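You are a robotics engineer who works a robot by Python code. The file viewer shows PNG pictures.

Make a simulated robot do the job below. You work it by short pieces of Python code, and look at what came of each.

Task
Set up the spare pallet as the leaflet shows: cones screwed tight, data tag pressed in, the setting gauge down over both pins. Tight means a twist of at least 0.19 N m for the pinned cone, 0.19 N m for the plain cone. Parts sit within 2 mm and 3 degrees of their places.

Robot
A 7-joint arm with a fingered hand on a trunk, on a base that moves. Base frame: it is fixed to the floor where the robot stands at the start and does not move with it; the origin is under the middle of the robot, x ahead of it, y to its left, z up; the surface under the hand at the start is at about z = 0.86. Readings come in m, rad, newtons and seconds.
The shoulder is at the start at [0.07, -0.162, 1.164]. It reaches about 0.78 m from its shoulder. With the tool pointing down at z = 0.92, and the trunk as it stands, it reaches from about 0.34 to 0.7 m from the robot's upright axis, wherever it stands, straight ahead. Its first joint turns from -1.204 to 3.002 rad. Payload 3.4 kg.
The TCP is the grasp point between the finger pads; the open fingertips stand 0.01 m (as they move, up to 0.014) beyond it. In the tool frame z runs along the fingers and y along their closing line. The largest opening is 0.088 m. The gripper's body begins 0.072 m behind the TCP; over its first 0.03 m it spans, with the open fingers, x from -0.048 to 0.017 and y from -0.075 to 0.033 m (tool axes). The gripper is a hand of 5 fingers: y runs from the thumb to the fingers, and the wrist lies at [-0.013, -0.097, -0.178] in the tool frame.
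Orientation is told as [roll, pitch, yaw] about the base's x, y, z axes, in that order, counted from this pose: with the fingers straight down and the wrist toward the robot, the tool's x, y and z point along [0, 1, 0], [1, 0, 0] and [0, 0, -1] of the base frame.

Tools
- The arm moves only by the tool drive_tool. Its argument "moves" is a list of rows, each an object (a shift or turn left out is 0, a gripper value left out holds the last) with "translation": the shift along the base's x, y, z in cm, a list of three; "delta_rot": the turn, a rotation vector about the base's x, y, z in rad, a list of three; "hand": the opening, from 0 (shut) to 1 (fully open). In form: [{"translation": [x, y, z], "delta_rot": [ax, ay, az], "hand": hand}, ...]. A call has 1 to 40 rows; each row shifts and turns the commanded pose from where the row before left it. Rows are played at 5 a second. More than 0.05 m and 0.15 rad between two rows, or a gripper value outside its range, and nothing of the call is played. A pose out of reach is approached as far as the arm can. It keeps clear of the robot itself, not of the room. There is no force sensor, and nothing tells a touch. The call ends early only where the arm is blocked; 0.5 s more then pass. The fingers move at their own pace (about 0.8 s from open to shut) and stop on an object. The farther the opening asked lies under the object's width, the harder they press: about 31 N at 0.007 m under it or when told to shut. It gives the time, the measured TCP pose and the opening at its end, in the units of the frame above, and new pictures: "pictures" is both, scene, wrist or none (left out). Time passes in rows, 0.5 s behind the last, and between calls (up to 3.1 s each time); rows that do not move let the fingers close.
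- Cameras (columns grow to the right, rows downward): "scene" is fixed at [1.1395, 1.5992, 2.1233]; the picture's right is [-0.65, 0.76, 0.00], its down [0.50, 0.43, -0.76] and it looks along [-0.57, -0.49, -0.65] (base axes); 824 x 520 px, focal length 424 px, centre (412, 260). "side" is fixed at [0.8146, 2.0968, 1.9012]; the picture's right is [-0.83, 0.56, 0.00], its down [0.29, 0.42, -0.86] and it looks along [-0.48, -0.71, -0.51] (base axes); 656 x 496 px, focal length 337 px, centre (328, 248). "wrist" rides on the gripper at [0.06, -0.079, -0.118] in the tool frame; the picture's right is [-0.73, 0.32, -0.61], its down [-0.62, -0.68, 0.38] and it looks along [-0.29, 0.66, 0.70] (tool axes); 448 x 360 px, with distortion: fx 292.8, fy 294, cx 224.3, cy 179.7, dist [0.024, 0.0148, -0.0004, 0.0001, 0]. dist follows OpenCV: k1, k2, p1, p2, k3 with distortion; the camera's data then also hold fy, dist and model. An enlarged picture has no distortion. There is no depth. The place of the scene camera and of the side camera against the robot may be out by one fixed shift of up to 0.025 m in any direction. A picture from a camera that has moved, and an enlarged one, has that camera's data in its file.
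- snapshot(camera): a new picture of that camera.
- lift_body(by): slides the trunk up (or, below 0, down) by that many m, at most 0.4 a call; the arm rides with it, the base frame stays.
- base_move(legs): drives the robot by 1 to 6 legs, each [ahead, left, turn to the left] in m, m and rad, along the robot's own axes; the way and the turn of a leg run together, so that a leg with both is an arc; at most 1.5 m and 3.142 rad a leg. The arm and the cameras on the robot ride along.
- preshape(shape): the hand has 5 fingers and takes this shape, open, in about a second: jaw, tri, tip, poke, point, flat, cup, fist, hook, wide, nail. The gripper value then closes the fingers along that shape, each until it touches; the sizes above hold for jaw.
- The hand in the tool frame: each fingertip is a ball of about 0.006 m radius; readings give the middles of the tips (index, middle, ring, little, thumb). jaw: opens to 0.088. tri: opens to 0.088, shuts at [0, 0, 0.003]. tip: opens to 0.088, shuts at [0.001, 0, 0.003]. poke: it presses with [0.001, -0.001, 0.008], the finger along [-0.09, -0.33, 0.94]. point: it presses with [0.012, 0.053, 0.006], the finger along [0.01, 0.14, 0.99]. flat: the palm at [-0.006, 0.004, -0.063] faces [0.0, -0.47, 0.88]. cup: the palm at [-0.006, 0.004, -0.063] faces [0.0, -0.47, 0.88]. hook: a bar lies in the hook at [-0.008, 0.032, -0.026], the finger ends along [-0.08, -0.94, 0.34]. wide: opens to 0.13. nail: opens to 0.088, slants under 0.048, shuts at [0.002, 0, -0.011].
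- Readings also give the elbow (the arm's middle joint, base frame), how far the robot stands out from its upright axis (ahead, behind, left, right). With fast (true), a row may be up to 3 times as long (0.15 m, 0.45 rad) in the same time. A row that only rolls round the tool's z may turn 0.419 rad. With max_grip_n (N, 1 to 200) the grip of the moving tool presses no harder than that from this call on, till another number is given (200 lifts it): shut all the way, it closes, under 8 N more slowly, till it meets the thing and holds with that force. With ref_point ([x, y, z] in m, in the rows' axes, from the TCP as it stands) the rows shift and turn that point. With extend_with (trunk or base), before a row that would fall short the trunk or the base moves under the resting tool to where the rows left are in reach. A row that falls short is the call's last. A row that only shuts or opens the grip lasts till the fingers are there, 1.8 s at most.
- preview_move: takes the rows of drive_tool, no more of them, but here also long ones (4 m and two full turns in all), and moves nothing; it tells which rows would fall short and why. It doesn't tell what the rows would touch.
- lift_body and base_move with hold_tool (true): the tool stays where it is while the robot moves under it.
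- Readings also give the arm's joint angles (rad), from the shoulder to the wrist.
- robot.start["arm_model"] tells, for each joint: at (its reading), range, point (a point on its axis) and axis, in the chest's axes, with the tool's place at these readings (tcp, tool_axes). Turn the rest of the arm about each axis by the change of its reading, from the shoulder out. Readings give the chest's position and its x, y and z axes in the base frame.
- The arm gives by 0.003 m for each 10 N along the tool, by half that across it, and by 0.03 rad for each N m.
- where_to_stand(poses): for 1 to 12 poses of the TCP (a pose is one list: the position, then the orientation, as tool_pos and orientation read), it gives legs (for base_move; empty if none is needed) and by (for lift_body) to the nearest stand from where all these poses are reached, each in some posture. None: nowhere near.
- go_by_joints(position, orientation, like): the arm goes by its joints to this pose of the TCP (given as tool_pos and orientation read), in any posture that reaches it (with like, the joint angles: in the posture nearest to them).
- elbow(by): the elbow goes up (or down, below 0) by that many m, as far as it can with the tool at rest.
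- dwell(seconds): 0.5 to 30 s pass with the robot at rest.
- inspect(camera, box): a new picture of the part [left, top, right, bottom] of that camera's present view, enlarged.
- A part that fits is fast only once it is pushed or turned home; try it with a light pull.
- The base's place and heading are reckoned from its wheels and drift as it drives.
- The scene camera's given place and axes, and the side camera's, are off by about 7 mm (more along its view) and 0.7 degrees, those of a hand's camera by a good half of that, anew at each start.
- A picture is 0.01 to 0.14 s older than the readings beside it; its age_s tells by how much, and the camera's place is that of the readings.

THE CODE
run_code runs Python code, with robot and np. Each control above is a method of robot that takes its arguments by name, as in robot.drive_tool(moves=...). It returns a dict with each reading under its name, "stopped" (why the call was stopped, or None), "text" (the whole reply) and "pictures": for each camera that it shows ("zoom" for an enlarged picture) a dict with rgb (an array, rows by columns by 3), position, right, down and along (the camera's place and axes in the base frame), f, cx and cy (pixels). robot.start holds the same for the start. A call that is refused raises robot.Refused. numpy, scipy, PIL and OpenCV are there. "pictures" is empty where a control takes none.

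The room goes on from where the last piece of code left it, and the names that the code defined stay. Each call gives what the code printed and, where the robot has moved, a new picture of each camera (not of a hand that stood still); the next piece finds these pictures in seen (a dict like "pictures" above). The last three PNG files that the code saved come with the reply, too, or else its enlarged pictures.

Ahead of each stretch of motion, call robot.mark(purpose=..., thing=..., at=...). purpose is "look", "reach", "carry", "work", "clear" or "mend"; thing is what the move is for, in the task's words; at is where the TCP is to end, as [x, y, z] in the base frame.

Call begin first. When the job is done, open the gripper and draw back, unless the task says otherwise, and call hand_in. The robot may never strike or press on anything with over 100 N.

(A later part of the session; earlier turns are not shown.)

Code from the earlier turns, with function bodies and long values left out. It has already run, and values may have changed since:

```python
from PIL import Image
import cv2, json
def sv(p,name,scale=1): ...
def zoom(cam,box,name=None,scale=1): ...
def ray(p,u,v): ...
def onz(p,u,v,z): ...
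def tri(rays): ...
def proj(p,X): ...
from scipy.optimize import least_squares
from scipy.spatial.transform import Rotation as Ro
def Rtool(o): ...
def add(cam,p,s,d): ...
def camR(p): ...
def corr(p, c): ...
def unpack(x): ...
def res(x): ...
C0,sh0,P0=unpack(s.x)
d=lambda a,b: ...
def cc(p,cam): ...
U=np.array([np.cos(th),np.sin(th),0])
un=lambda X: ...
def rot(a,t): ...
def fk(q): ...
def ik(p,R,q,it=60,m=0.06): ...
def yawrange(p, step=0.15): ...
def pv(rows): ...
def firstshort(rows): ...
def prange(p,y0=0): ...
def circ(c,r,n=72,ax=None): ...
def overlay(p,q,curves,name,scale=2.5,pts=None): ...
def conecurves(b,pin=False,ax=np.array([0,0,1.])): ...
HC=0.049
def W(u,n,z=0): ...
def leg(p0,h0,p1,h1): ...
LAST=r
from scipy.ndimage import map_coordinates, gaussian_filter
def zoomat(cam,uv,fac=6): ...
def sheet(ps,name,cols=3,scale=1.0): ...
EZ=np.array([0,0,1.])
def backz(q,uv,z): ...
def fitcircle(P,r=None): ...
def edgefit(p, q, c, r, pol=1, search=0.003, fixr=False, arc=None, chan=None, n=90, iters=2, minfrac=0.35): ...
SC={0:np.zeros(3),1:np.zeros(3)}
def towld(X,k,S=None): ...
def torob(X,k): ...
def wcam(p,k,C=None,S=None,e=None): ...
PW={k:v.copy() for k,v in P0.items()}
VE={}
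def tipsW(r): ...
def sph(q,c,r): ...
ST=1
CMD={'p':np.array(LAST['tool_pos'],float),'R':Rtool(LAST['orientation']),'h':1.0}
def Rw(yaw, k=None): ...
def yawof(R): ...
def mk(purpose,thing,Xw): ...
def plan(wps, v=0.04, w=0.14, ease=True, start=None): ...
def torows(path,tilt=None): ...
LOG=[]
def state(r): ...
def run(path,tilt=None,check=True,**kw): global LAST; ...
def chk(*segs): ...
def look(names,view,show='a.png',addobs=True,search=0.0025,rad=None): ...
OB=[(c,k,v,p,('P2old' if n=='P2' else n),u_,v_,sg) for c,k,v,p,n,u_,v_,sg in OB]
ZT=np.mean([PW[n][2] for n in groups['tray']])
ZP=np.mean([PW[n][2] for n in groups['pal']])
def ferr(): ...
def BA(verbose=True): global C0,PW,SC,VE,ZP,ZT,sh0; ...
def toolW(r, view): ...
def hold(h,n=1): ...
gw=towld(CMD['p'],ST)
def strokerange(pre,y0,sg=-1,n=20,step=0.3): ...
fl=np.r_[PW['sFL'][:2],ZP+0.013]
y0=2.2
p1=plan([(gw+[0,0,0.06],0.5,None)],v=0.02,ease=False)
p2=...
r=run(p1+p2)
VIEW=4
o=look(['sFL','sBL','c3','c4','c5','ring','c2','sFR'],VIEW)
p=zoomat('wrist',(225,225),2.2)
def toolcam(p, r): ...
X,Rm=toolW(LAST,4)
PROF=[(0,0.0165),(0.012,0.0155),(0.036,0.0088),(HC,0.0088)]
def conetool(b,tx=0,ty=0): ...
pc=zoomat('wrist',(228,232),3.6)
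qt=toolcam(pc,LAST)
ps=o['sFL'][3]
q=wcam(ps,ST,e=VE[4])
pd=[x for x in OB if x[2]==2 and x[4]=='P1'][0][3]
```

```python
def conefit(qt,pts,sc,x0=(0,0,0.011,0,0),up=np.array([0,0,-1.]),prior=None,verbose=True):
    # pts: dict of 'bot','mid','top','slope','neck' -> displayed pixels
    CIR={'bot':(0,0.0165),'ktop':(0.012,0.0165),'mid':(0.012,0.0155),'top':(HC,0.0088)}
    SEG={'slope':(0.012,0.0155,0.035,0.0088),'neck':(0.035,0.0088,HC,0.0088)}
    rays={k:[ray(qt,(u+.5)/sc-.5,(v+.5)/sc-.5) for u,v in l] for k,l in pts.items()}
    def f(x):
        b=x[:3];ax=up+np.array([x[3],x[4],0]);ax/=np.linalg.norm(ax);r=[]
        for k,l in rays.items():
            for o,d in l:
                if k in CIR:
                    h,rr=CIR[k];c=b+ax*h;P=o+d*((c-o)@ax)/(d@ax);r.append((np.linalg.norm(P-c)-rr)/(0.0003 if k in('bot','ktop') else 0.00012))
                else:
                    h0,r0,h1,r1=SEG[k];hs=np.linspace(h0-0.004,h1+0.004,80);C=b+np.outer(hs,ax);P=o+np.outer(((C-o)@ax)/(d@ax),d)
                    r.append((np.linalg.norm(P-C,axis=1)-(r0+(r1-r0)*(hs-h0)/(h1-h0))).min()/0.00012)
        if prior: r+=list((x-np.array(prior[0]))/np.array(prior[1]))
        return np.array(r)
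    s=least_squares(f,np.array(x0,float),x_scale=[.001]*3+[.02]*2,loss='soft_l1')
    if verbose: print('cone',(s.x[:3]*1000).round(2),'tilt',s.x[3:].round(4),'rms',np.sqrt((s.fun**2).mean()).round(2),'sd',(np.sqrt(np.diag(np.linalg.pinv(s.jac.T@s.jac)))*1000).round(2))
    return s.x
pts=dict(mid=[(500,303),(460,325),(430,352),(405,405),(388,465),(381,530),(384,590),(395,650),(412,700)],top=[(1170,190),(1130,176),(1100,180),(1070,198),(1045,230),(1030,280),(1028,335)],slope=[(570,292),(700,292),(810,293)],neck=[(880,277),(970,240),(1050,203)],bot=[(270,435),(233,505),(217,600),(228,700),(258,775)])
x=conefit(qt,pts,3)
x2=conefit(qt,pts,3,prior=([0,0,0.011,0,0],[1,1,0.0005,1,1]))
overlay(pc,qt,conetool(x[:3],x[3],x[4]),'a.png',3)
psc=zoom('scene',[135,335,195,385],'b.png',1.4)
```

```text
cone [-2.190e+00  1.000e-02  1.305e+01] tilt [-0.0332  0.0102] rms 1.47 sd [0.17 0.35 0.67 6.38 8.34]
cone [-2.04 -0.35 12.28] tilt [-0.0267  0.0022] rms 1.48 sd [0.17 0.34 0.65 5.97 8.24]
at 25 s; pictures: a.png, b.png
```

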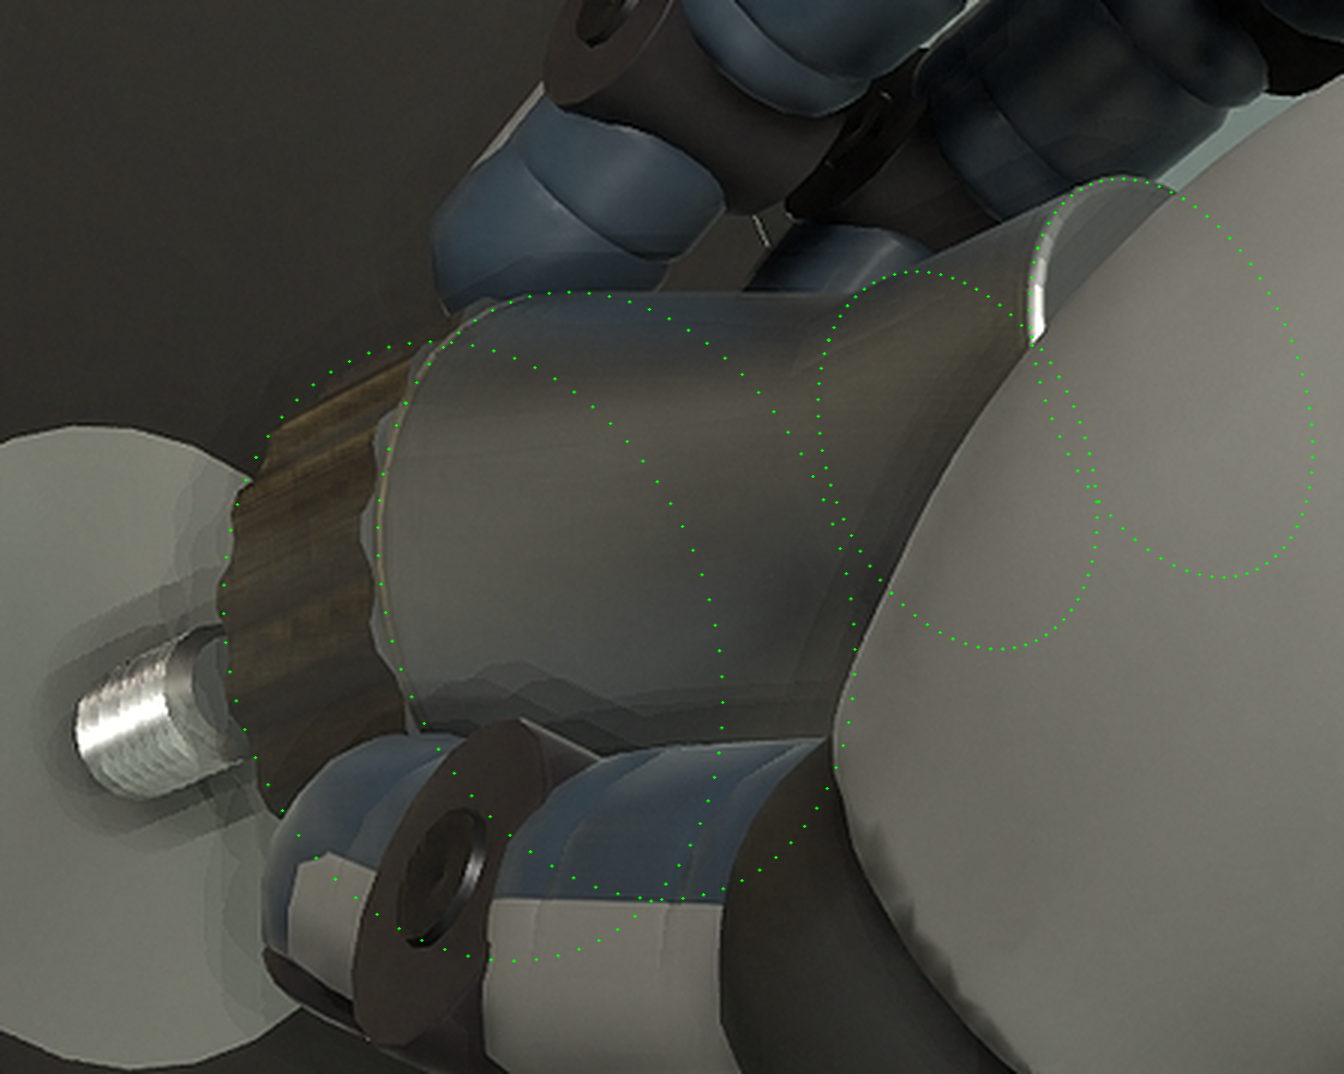

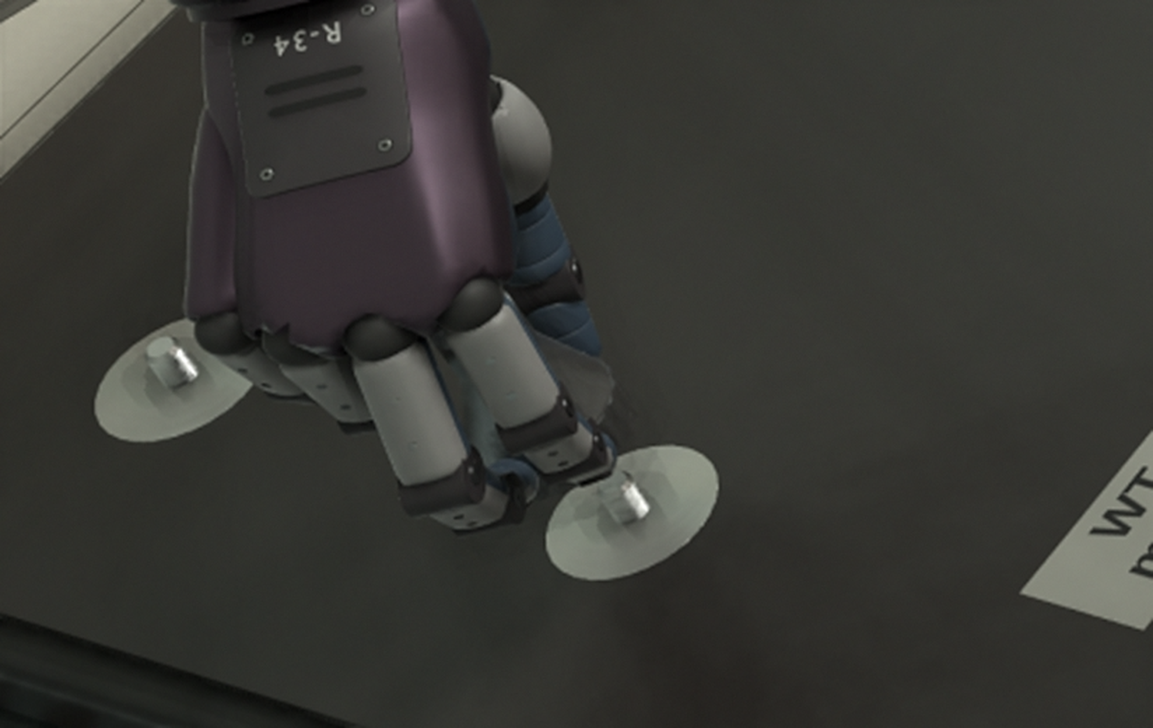

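```python
def runP(poses,check=True,**kw):
    # poses: list of (p,R,h) in the reckoned frame (commanded)
    global LAST
    p=CMD['p'].copy();R=CMD['R'].copy();rows=[]
    for X,Rn,h in poses:
        rows.append({'translation':[float(a) for a in (X-p)*100],'delta_rot':[float(a) for a in Ro.from_matrix(Rn@R.T).as_rotvec()],'hand':float(h)});p=X;R=Rn
    if check:
        k,t=firstshort(rows)
        if k is not None or t.startswith('REF'): raise RuntimeError(t)
    if check=='only': return
    r=robot.drive_tool(moves=rows,**kw);LAST=r
    y=yawof(R);y+=2*np.pi*np.round((CMD['yaw']+sum(x['delta_rot'][2] for x in rows)-y)/(2*np.pi))
    CMD.update(p=p.copy(),R=R,h=poses[-1][2],yaw=y);LOG.append(r);state(r)
    known={'stopped','text','time_s','tool_pos','orientation','finger_gap','shape','fingertips','joint angles','elbow','trunk travel left (down, up)','robot x, y, heading','stands out','chest position','chest axes','pictures'}
    for k in r:
        if k not in known: print('  !',k,r[k])
    print('  tips',(np.array(r['fingertips'])[[0,1,4]]*1000).round(1).tolist(),'q',r['joint angles'])
    return r
def lerpP(a,b,fr):
    rv=Ro.from_matrix(b[1]@a[1].T).as_rotvec()
    return [(a[0]+(b[0]-a[0])*t,Ro.from_rotvec(rv*t).as_matrix()@a[1],a[2]+(b[2]-a[2])*t) for t in fr]
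def now(): return (CMD['p'].copy(),CMD['R'].copy(),CMD['h'])
def alignpose(X,Rm,ob,oax,target,frac=1.0):
    # commanded pose that brings object point ob (tool) with axis oax (tool) to target (world), upright; X,Rm true tool pose now
    aw=Rm@oax/np.linalg.norm(oax);dR=Ro.from_rotvec(np.cross(aw,EZ)*frac).as_matrix()
    Xn=target-dR@Rm@ob;S=rot(EZ,-SC[ST][2])
    return (CMD['p']+S@(Xn-X),S@dR@S.T@CMD['R'],CMD['h'])
ob=np.array([-0.0021,-0.0002,0.0126]);oax=np.array([-0.03,0.006,-1])
X,Rm=toolW(LAST,4)
tp=alignpose(X,Rm,ob,oax,PW['sFL']+[0,0,0.0135])
r=runP(lerpP(now(),tp,[0.4,0.8,1.0]))
VIEW=5
o=look(['sFL','c3'],VIEW,show=None)
pc=zoomat('wrist',(222,232),3.6);qt=toolcam(pc,LAST)
overlay(pc,qt,conetool(ob,*oax[:2]),'a.png',3)
sv(o['sFL'][3],'b.png',2)
```

```text
t 25.9 tcp [ 1.1046 -0.0919  0.9154] yaw 2.2001 err mm [1.2 0.2 1.4] rot err [-0.0011  0.0001  0.0009] gap 0.0208 stopped None
  ! joints allow a turn about the tool's z of [0.524, -1.047]
  tips [[6.0, 15.9, 3.5], [-8.9, 17.9, 3.6], [-0.7, -18.9, 1.9]] q [1.318, 0.253, -1.784, 1.309, 2.063, -1.002, -1.396]
sFL d mm [-0.2  1.4] r 0.0188 inl 0.52
c3 d mm [-0.2  1.6] r 0.0051 inl 1.0
at 26 s; pictures: scene, wrist, side, a.png, b.png
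```

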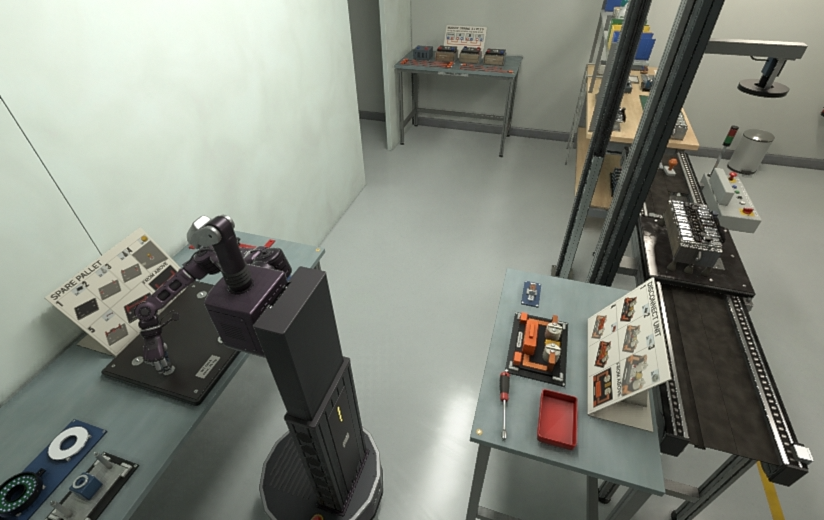

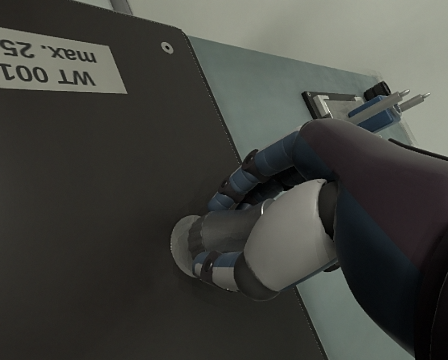

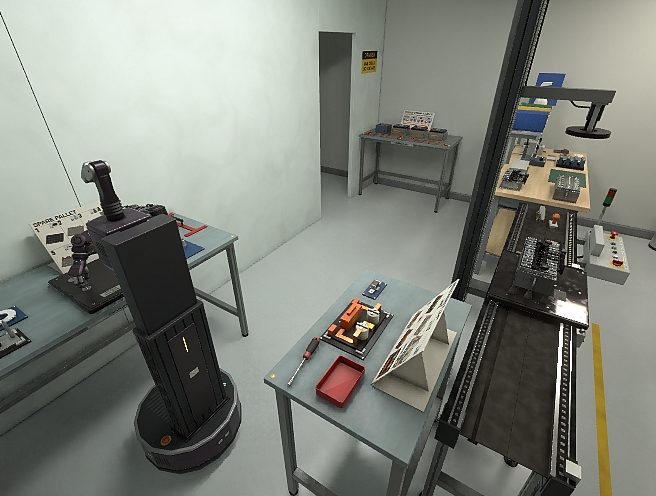

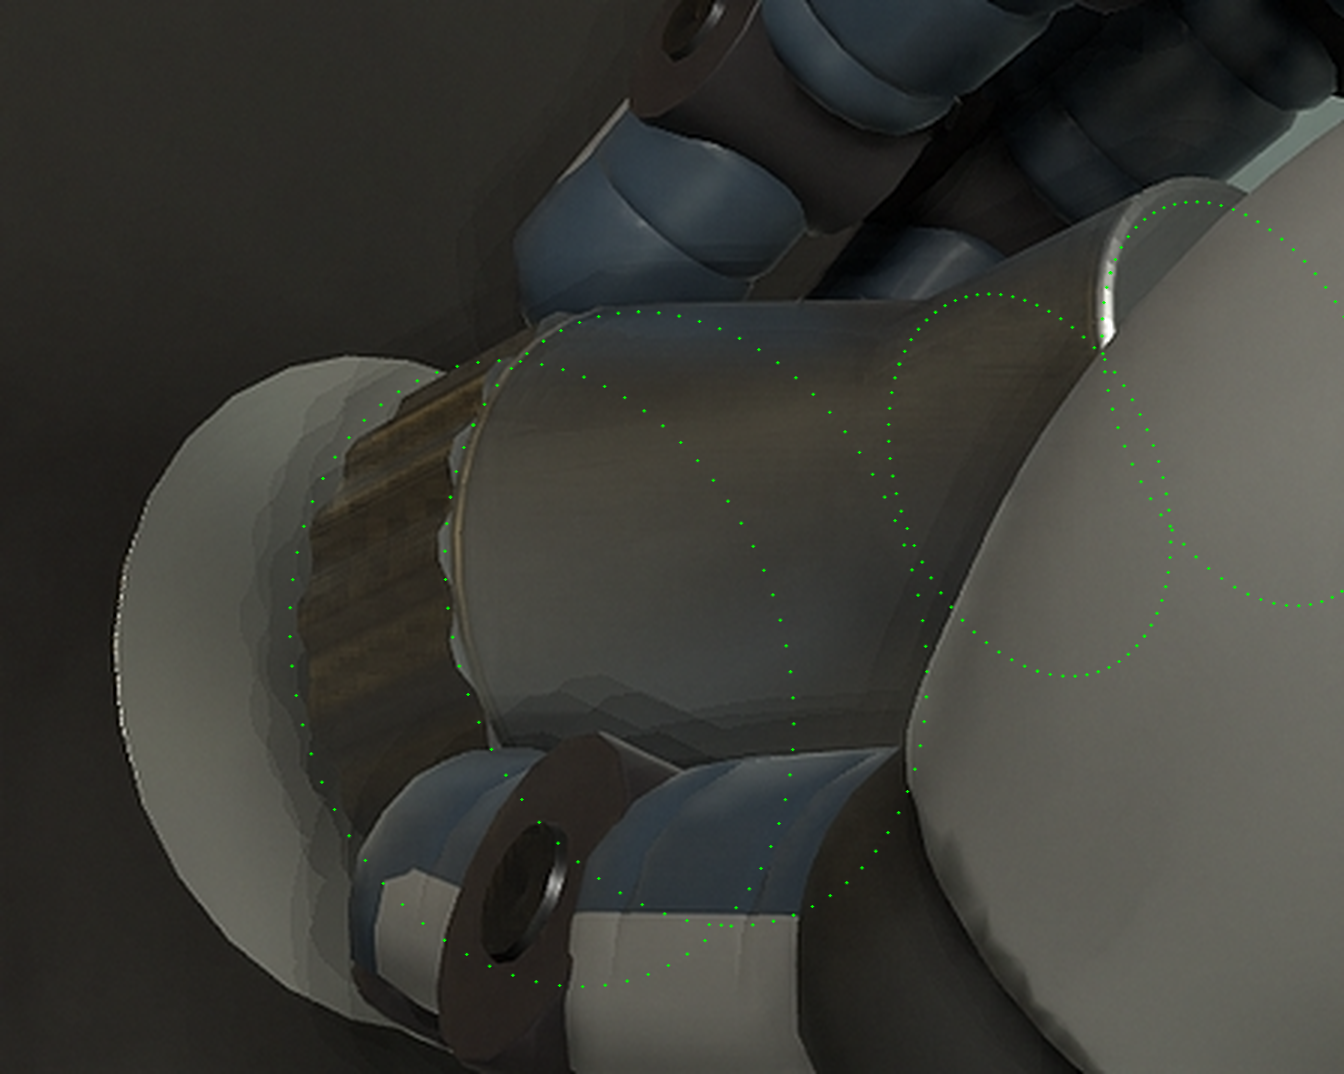

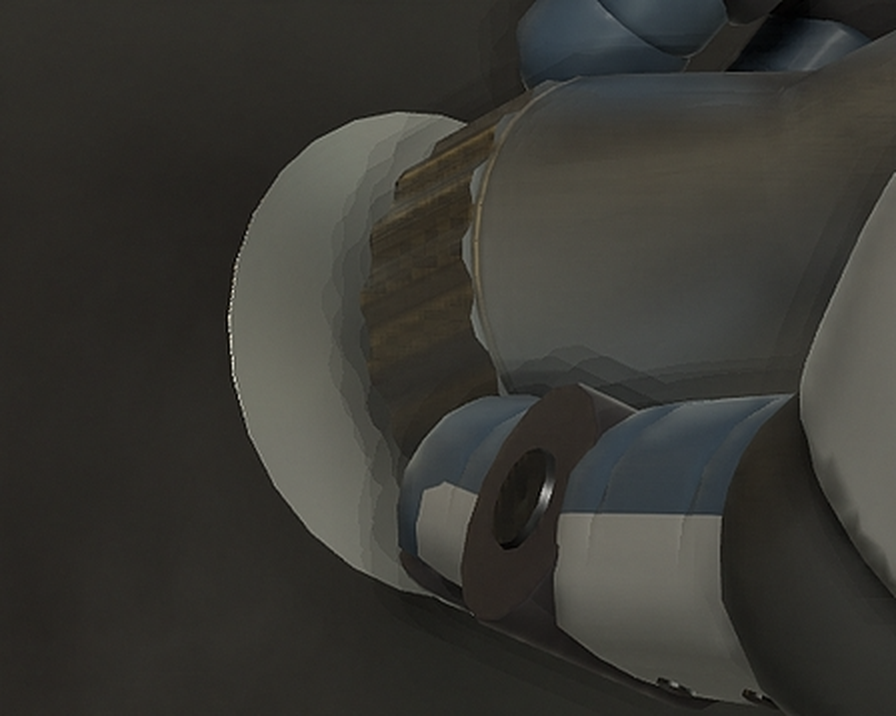

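```python
for n in o: OB.append(o[n])
s=BA()
qt=toolcam(pc,LAST)
pts=dict(mid=[(590,310),(545,330),(510,362),(483,410),(465,475),(458,540),(461,600),(472,660),(490,715)],top=[(1245,191),(1205,178),(1175,181),(1145,199),(1118,235),(1102,285),(1101,340)],slope=[(650,303),(780,302),(900,301)],neck=[(960,281),(1040,246),(1120,206)],bot=[(346,452),(310,520),(297,612),(307,710),(335,785)])
x=conefit(qt,pts,3)
x2=conefit(qt,pts,3,prior=([0,0,0.012,0,0],[1,1,0.0005,1,1]))
X,Rm=toolW(LAST,5);print('stud base in tool',((PW['sFL']-X)@Rm*1000).round(1),'up in tool',(EZ@Rm).round(4))
for xx in (x,x2): print('cone base - stud',un(1000*(X+Rm@xx[:3]-PW['sFL'])),'axis',un(Rm@np.r_[xx[3:],-1]))
```

```text
cost 23.1 n 99 wrist [-0.0001 -0.0016 -0.0077  0.0055 -0.0011  0.0003]
SC {0: array([0., 0., 0.]), 1: array([ 0.0113, -0.006 , -0.0179])}
zs {'pal': 0.8895, 'tray': 0.8698, 'g': 0.8692, 'cone': 0.9186}
  view 2 [ 0.3 -0.1  0.1] [-0.4 -0.6  1.3]
  view 3 [-0.5  0.4 -0.2] [-0.9 -1.  -0. ]
  view 4 [ 0.1 -0.1  0.2] [ 0.  -0.2  0.1]
  view 5 [ 0.2 -0.7 -0.1] [-0.4 -0.2 -0.5]
cone [-2.52  0.45 12.29] tilt [-0.0134  0.0088] rms 1.57 sd [0.19 0.37 0.71 6.49 8.88]
cone [-2.48  0.37 12.12] tilt [-0.0121  0.0072] rms 1.45 sd [0.14 0.25 0.41 4.46 6.42]
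stud base in tool [-0.8  1.5 25.9] up in tool [-0.0294 -0.0012 -0.9996]
cone base - stud [-0.0159 -1.6446 13.6354] axis [-0.0012  0.0188  1.    ]
cone base - stud [-0.1115 -1.6611 13.8059] axis [-0.0034  0.019   0.9999]
at 26 s; pictures: none, as the robot has not moved
```

```python
ob=x2[:3].copy();oax=np.r_[x2[3:],-1]
t1=alignpose(X,Rm,ob,oax,PW['sFL']+[0,0,0.0125],0.8)
t2=(t1[0]-[0,0,0.0055],t1[1],t1[2])
r=runP([t1]+lerpP(t1,t2,[0.2,0.6,1.0]))
def autocone(qt,p,x0,prior=None,show=None,it=3):
    # refine the cone pose from image edges near the model's visible outlines (hand camera, tool frame)
    g=gaussian_filter(p['rgb'].astype(float),(0.7,0.7,0));H,Wd=g.shape[:2];x=np.array(x0,float)
    az=np.arctan2(qt['position'][1],qt['position'][0])
    def samp(uv): return np.stack([map_coordinates(g[...,c],[uv[:,1],uv[:,0]],order=1) for c in range(3)],1)
    for k in range(it):
        b=x[:3];ax=np.r_[x[3:],-1.];ax/=np.linalg.norm(ax);Q=Ro.align_vectors([-ax],[EZ])[0].as_matrix()
        pts={};sr=[0.0014,0.0007,0.0004][k];s=np.linspace(-sr,sr,41)
        spec=[('mid',0.012,0.0155,np.linspace(0.05,1.45,14)+az,'line'),('top',HC,0.0088,np.linspace(0.95,2.35,12)+az,'edge'),('bot',0,0.0162,np.linspace(0.0,1.1,14)+az,'edge')]
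        for nm,h,rr,angs,kind in spec:
            for a in angs:
                d=Q@np.array([np.cos(a),np.sin(a),0]);uv=proj(qt,b+ax*h+np.outer(rr+s,d));v=samp(uv)
                e=np.linalg.norm(np.gradient(v,axis=0),axis=1);e=gaussian_filter(e,2.5 if kind=='line' else 1)
                j=np.argmax(e)
                if 0<j<40: pts.setdefault(nm,[]).append(uv[j])
        for nm,hs in (('slope',np.linspace(0.016,0.032,7)),('neck',np.linspace(0.038,0.047,5))):
            for h in hs:
                rr=np.interp(h,[0.012,0.035,HC],[0.0155,0.0088,0.0088]);c=b+ax*h;dr=-0.0067/0.023 if nm=='slope' else 0
                aa=np.linspace(0.5,2.6,300)+az;D=np.stack([np.cos(aa),np.sin(aa),0*aa],1)@Q.T
                j=np.argmin(np.abs(((D-dr*ax)*(c+rr*D-qt['position'])).sum(1)));d=D[j]
                uv=proj(qt,c+np.outer(rr+s,d));e=gaussian_filter(np.linalg.norm(np.gradient(samp(uv),axis=0),axis=1),1);j=np.argmax(e)
                if 0<j<40: pts.setdefault(nm,[]).append(uv[j])
        x=conefit(qt,pts,1,x,prior=prior,verbose=(k==it-1))
    if show:
        overlay(p,qt,conetool(x[:3],x[3],x[4]),show,2.5);im=np.array(Image.open(show))
        for l in pts.values():
            for u,v in l: cv2.circle(im,(int((u+.5)*2.5),int((v+.5)*2.5)),2,(255,0,0),-1)
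        Image.fromarray(im).save(show)
    return x
VIEW=6
o=look(['sFL','c3'],VIEW,show=None)
for n in o: OB.append(o[n])
s=BA(False)
pc=zoomat('wrist',(228,232),3.6);qt=toolcam(pc,LAST)
x=autocone(qt,pc,x2,prior=(x2,[.003,.003,0.001,.05,.05]),show='a.png')
X,Rm=toolW(LAST,VIEW)
print('cone base - stud',un(1000*(X+Rm@x[:3]-PW['sFL'])),'axis',un(Rm@np.r_[x[3:],-1]))
```

```text
t 27.0 tcp [ 1.1038 -0.0904  0.9075] yaw 2.2007 err mm [0.3 0.4 0.3] rot err [-0.0016  0.0028  0.002 ] gap 0.0211 stopped None
  ! joints allow a turn about the tool's z of [0.524, -0.873]
  tips [[6.0, 15.9, 3.5], [-8.7, 18.0, 3.1], [-3.2, -19.1, 2.5]] q [1.3, 0.244, -1.78, 1.285, 2.066, -1.014, -1.408]
sFL d mm [-0.6  1.1] r 0.0187 inl 0.43
c3 d mm [-0.5  1.4] r 0.0051 inl 1.0
cone [-2.23 -0.51  9.28] tilt [0.0026 0.0053] rms 1.38 sd [0.18 0.35 0.67 6.72 9.03]
cone base - stud [-1.3605 -0.3512  8.6468] axis [-0.0083  0.0139  0.9999]
at 27 s; pictures: scene, wrist, side, a.png
```

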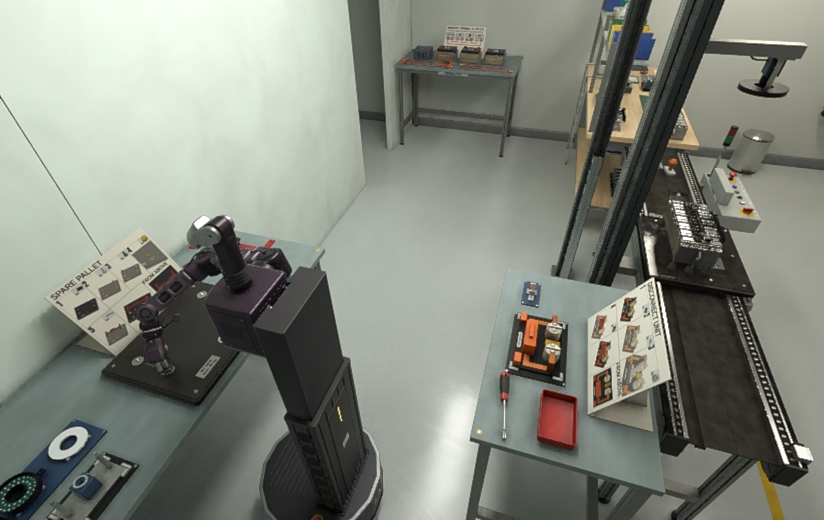

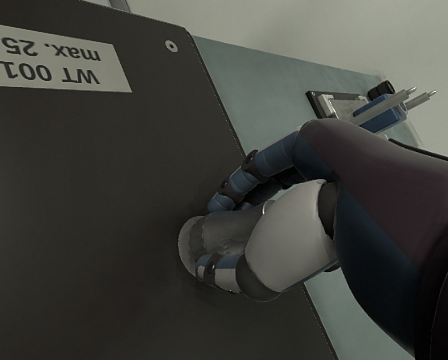

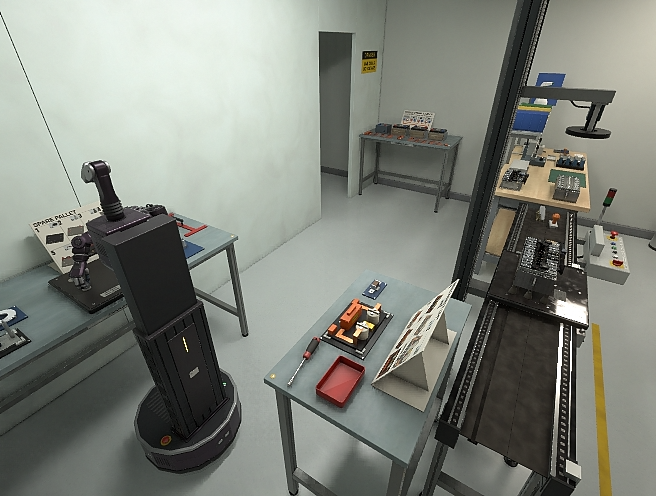

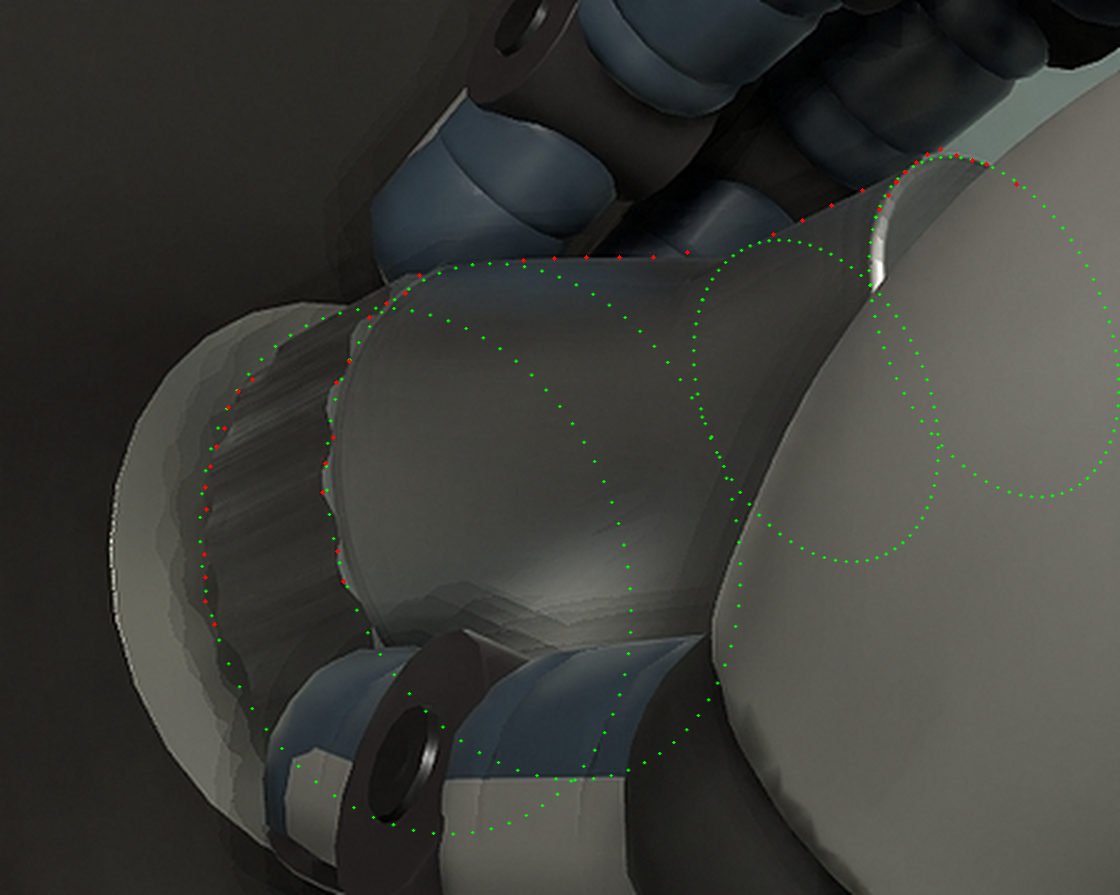

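```python
def conefit(qt,pts,sc,x0=(0,0,0.011,0,0),up=np.array([0,0,-1.]),prior=None,verbose=True):
    CIR={'bot':(0,0.0162),'ktop':(0.012,0.0162),'mid':(0.012,0.0155),'top':(HC,0.0088)}
    SEG={'slope':(0.012,0.0155,0.035,0.0088),'neck':(0.035,0.0088,HC,0.0088)}
    rays={k:[ray(qt,(u+.5)/sc-.5,(v+.5)/sc-.5) for u,v in l] for k,l in pts.items()}
    def f(x):
        b=x[:3];ax=up+np.array([x[3],x[4],0]);ax/=np.linalg.norm(ax);r=[]
        for k,l in rays.items():
            for o,d in l:
                if k in CIR:
                    h,rr=CIR[k];c=b+ax*h;P=o+d*((c-o)@ax)/(d@ax);r.append((np.linalg.norm(P-c)-rr)/(0.0003 if k in('bot','ktop') else 0.00012))
                else:
                    h0,r0,h1,r1=SEG[k];hs=np.linspace(h0-0.004,h1+0.004,80);C=b+np.outer(hs,ax);P=o+np.outer(((C-o)@ax)/(d@ax),d)
                    r.append((np.linalg.norm(P-C,axis=1)-(r0+(r1-r0)*(hs-h0)/(h1-h0))).min()/0.00012)
        if prior: r+=list((x-np.array(prior[0]))/np.array(prior[1]))
        return np.array(r)
    s=least_squares(f,np.array(x0,float),x_scale=[.001]*3+[.02]*2,loss='soft_l1')
    if verbose: print('cone',(s.x[:3]*1000).round(2).tolist(),'tilt',s.x[3:].round(4),'rms',np.sqrt((s.fun**2).mean()).round(2),'sd',(np.sqrt(np.diag(np.linalg.pinv(s.jac.T@s.jac)))*1000).round(2))
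    return s.x
def autocone(qt,p,x0,prior=None,show=None,it=3,sr0=0.0014):
    g=gaussian_filter(p['rgb'].astype(float),(0.7,0.7,0));H,Wd=g.shape[:2];x=np.array(x0,float)
    az=np.arctan2(qt['position'][1],qt['position'][0])
    def samp(uv): return np.stack([map_coordinates(g[...,c],[uv[:,1],uv[:,0]],order=1) for c in range(3)],1)
    for k in range(it):
        b=x[:3];ax=np.r_[x[3:],-1.];ax/=np.linalg.norm(ax);Q=Ro.align_vectors([-ax],[EZ])[0].as_matrix()
        pts={};sr=[sr0,0.0009,0.0006][k];s=np.linspace(-sr,sr,41)
        spec=[('ktop',0.012,0.0162,np.linspace(0.0,1.55,30)+az),('top',HC,0.0088,np.linspace(0.75,2.15,14)+az),('bot',0,0.0162,np.linspace(-0.05,1.15,24)+az)]
        for nm,h,rr,angs in spec:
            for a in angs:
                d=Q@np.array([np.cos(a),np.sin(a),0]);uv=proj(qt,b+ax*h+np.outer(rr+s,d));v=samp(uv)
                e=gaussian_filter(np.linalg.norm(np.gradient(v,axis=0),axis=1),1)
                pk=[j for j in range(1,40) if e[j]>=e[j-1] and e[j]>e[j+1] and e[j]>(0.55 if nm!='bot' else 0.99)*e.max()]
                if pk: pts.setdefault(nm,[]).append(uv[pk[-1]])
        for nm,hs in (('slope',np.linspace(0.014,0.031,9)),('neck',np.linspace(0.037,0.047,6))):
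            for h in hs:
                rr=np.interp(h,[0.012,0.035,HC],[0.0155,0.0088,0.0088]);c=b+ax*h;dr=-0.0067/0.023 if nm=='slope' else 0
                aa=np.linspace(0.5,2.6,300)+az;D=np.stack([np.cos(aa),np.sin(aa),0*aa],1)@Q.T
                j=np.argmin(np.abs(((D-dr*ax)*(c+rr*D-qt['position'])).sum(1)));d=D[j]
                uv=proj(qt,c+np.outer(rr+s,d));e=gaussian_filter(np.linalg.norm(np.gradient(samp(uv),axis=0),axis=1),1);j=np.argmax(e)
                if 0<j<40: pts.setdefault(nm,[]).append(uv[j])
        x=conefit(qt,pts,1,x,prior=prior,verbose=(k==it-1))
    if show:
        overlay(p,qt,conetool(x[:3],x[3],x[4]),show,2.5);im=np.array(Image.open(show))
        for l in pts.values():
            for u,v in l: cv2.circle(im,(int((u+.5)*2.5),int((v+.5)*2.5)),2,(255,0,0),-1)
        Image.fromarray(im).save(show)
    return x
x=autocone(qt,pc,x2,prior=(x2,[.003,.003,0.001,.05,.05]),show='a.png')
print('cone base - stud',un(1000*(X+Rm@x[:3]-PW['sFL'])),'axis',un(Rm@np.r_[x[3:],-1]))
print('stud base in tool',((PW['sFL']-X)@Rm*1000).round(1),'up in tool',(EZ@Rm).round(4))
psc=zoom('scene',[135,335,195,385],'b.png',1.4)
```

```text
cone [1.21, -6.8, -0.56] tilt [ 0.088 -0.094] rms 1.94 sd [0.28 0.62 1.02 7.26 7.41]
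cone base - stud [-8.5762 -1.1912 18.4171] axis [-0.1388  0.0245  0.9984]
stud base in tool [-2.6  0.8 17.9] up in tool [-0.0135  0.0038 -0.9999]
at 27 s; pictures: a.png, b.png
```

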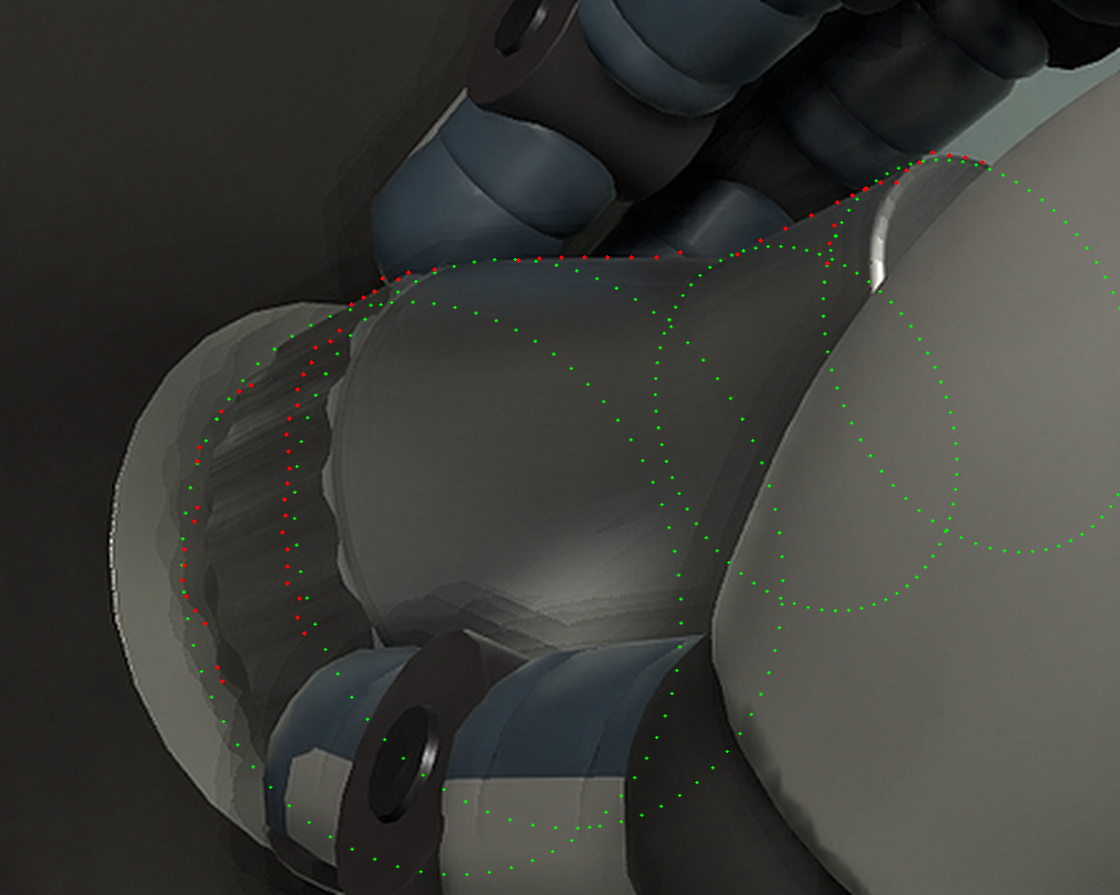

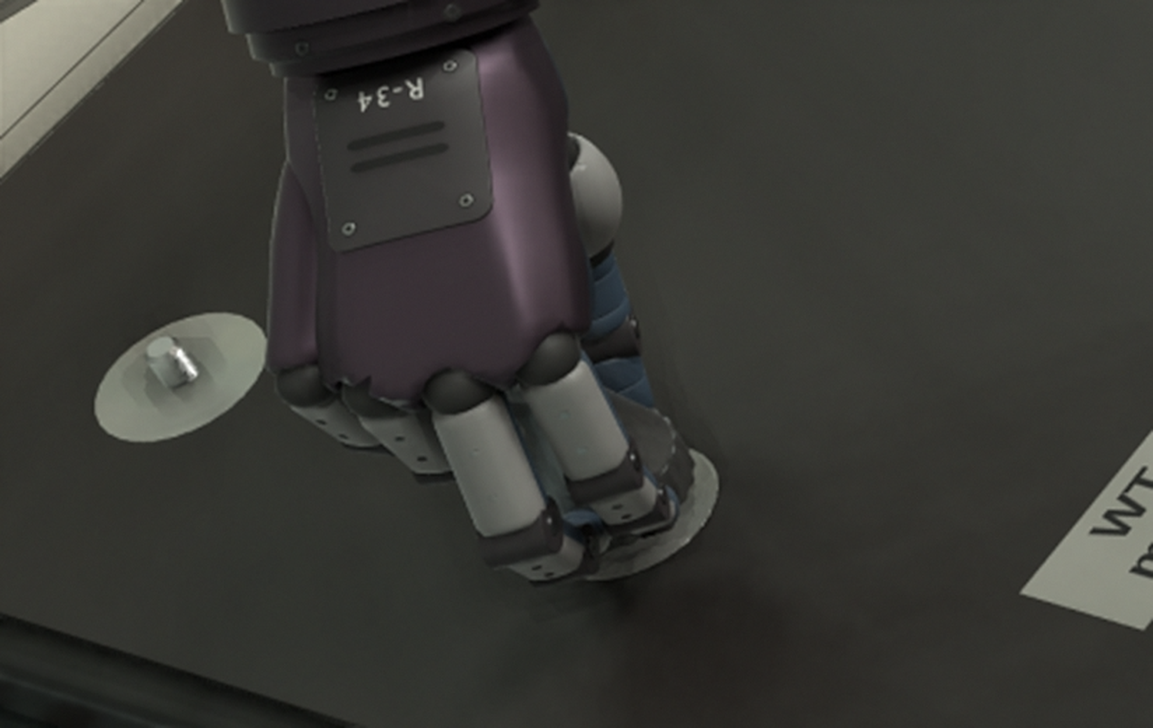

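```python
pts=dict(mid=[(440,268),(405,290),(372,330),(350,385),(340,450),(341,510),(350,565),(370,620)],top=[(990,166),(950,153),(920,158),(898,178),(880,210),(871,250),(872,290)],slope=[(500,260),(600,258),(700,257)],neck=[(760,240),(830,207),(890,178)],bot=[(278,348),(240,395),(210,470),(203,550),(215,630),(240,690)])
xm=conefit(qt,pts,2.5)
print('cone base - stud',un(1000*(X+Rm@xm[:3]-PW['sFL'])),'axis',un(Rm@np.r_[xm[3:],-1]))
from scipy.optimize import minimize
def autocone(qt,p,x0,sig=(.002,.002,.001,.03,.03),show=None):
    rgb=p['rgb'].astype(float);az=np.arctan2(qt['position'][1],qt['position'][0]);x0=np.array(x0,float);sig=np.array(sig)
    def model(x):
        b=x[:3];ax=np.r_[x[3:],-1.];ax/=np.linalg.norm(ax);Q=Ro.from_rotvec(np.cross(EZ,-ax)).as_matrix();P=[];D=[]
        for h,rr,angs in [(0.012,0.0161,np.linspace(0.0,1.45,30)),(HC,0.0088,np.linspace(0.45,2.1,24)),(0,0.0162,np.linspace(-0.1,1.1,20))]:
            d=np.stack([np.cos(angs+az),np.sin(angs+az),0*angs],1)@Q.T;P.append(b+ax*h+rr*d);D.append(d)
        aa=np.linspace(0.5,2.6,120)+az;DD=np.stack([np.cos(aa),np.sin(aa),0*aa],1)@Q.T
        for h in np.r_[np.linspace(0.014,0.031,16),np.linspace(0.037,0.047,10)]:
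            rr=np.interp(h,[0.012,0.035,HC],[0.0155,0.0088,0.0088]);c=b+ax*h;dr=-0.0067/0.023 if h<0.035 else 0
            d=DD[np.argmin(np.abs(((DD-dr*ax)*(c+rr*DD-qt['position'])).sum(1)))];P.append([c+rr*d]);D.append([d])
        return np.vstack(P),np.vstack(D)
    x=x0.copy()
    for sm in (3.0,1.6,0.9):
        gx=gaussian_filter(rgb,(sm,sm,0),order=(0,1,0));gy=gaussian_filter(rgb,(sm,sm,0),order=(1,0,0))
        E=np.sqrt((gx**2+gy**2).sum(2))*sm;E=E/(E+8)
        def sc(z):
            xx=x0+z*sig;uv=proj(qt,model(xx)[0]);return -map_coordinates(E,[uv[:,1],uv[:,0]],order=1).sum()+0.6*(z**2).sum()
        z0=(x-x0)/sig
        s=minimize(sc,z0,method='Nelder-Mead',options=dict(initial_simplex=np.vstack([z0,z0+np.eye(5)*0.12*sm]),xatol=0.005,fatol=0.01,maxfev=700));x=x0+s.x*sig
    print('auto cone',(x[:3]*1000).round(2).tolist(),x[3:].round(4),round(s.fun,1))
    if show: overlay(p,qt,[model(x)[0]],show,2.5)
    return x
x=autocone(qt,pc,x2,show='a.png')
print('cone base - stud',un(1000*(X+Rm@x[:3]-PW['sFL'])),'axis',un(Rm@np.r_[x[3:],-1]))
```

```text
cone [-2.98, 0.75, 10.56] tilt [-0.0011  0.0087] rms 1.84 sd [0.2  0.36 0.67 5.92 8.33]
cone base - stud [ 0.1158 -0.2319  7.3849] axis [-0.0033  0.0129  1.    ]
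auto cone [-3.52, 1.38, 11.83] [-0.0082  0.0241] -54.5
cone base - stud [ 0.9563 -0.3017  6.1209] axis [0.0133 0.0162 1.0001]
at 27 s; pictures: a.png
```

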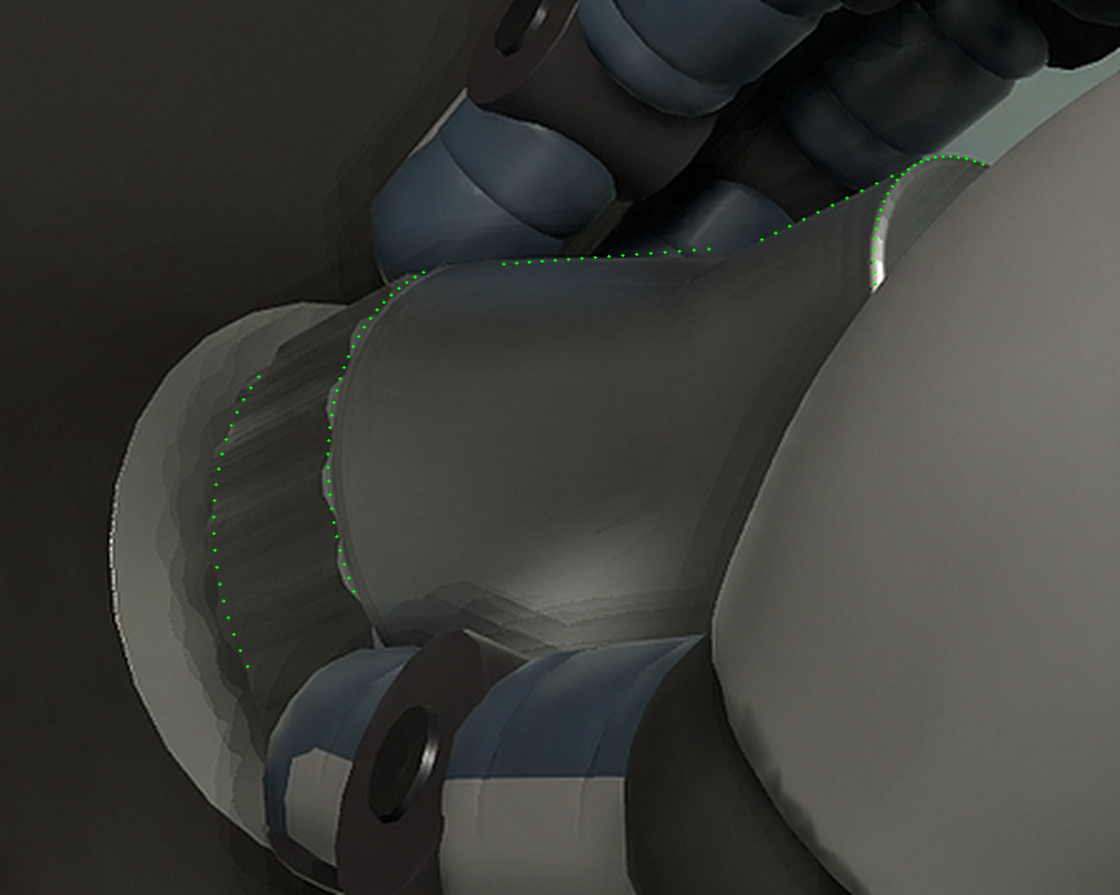

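```python
def conecheck(stud,others,x0,show='a.png'):
    global VIEW,X,Rm,pc,qt
    VIEW+=1
    o=look([stud]+others,VIEW,show=None)
    for n in o: OB.append(o[n])
    BA(False)
    pc=zoomat('wrist',(228,232),3.6);qt=toolcam(pc,LAST)
    x=autocone(qt,pc,x0,show=show);X,Rm=toolW(LAST,VIEW)
    print('cone base - stud',un(1000*(X+Rm@x[:3]-PW[stud])).round(1),'axis',un(Rm@np.r_[x[3:],-1]),'| stud in tool',((PW[stud]-X)@Rm*1000).round(1),'up',(EZ@Rm).round(3))
    return x
t1=now();t2=(t1[0]-[0,0,0.003],t1[1],t1[2])
r=runP(lerpP(t1,t2,[0.5,1.0]))
x=conecheck('sFL',['c3'],x)
```

```text
t 27.9 tcp [ 1.1055 -0.0902  0.9061] yaw 2.2005 err mm [2.1 0.8 1.9] rot err [ 0.0004 -0.0018  0.0019] gap 0.0211 stopped None
  ! joints allow a turn about the tool's z of [0.524, -0.873]
  tips [[6.8, 15.3, 3.4], [-8.7, 18.0, 3.1], [-2.1, -19.1, 1.1]] q [1.293, 0.241, -1.777, 1.274, 2.066, -1.016, -1.419]
sFL d mm [-0.5  1.2] r 0.0186 inl 0.42
c3 d mm [-0.8  0.6] r 0.0051 inl 1.0
auto cone [-2.38, 0.32, 12.25] [-0.0121  0.0006] -54.4
cone base - stud [ 0.9 -0.1  4.8] axis [-0.0086 -0.0012  1.    ] | stud in tool [-1.7 -0.4 17.1] up [-0.016  0.008 -1.   ]
at 28 s; pictures: scene, wrist, side, a.png
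```

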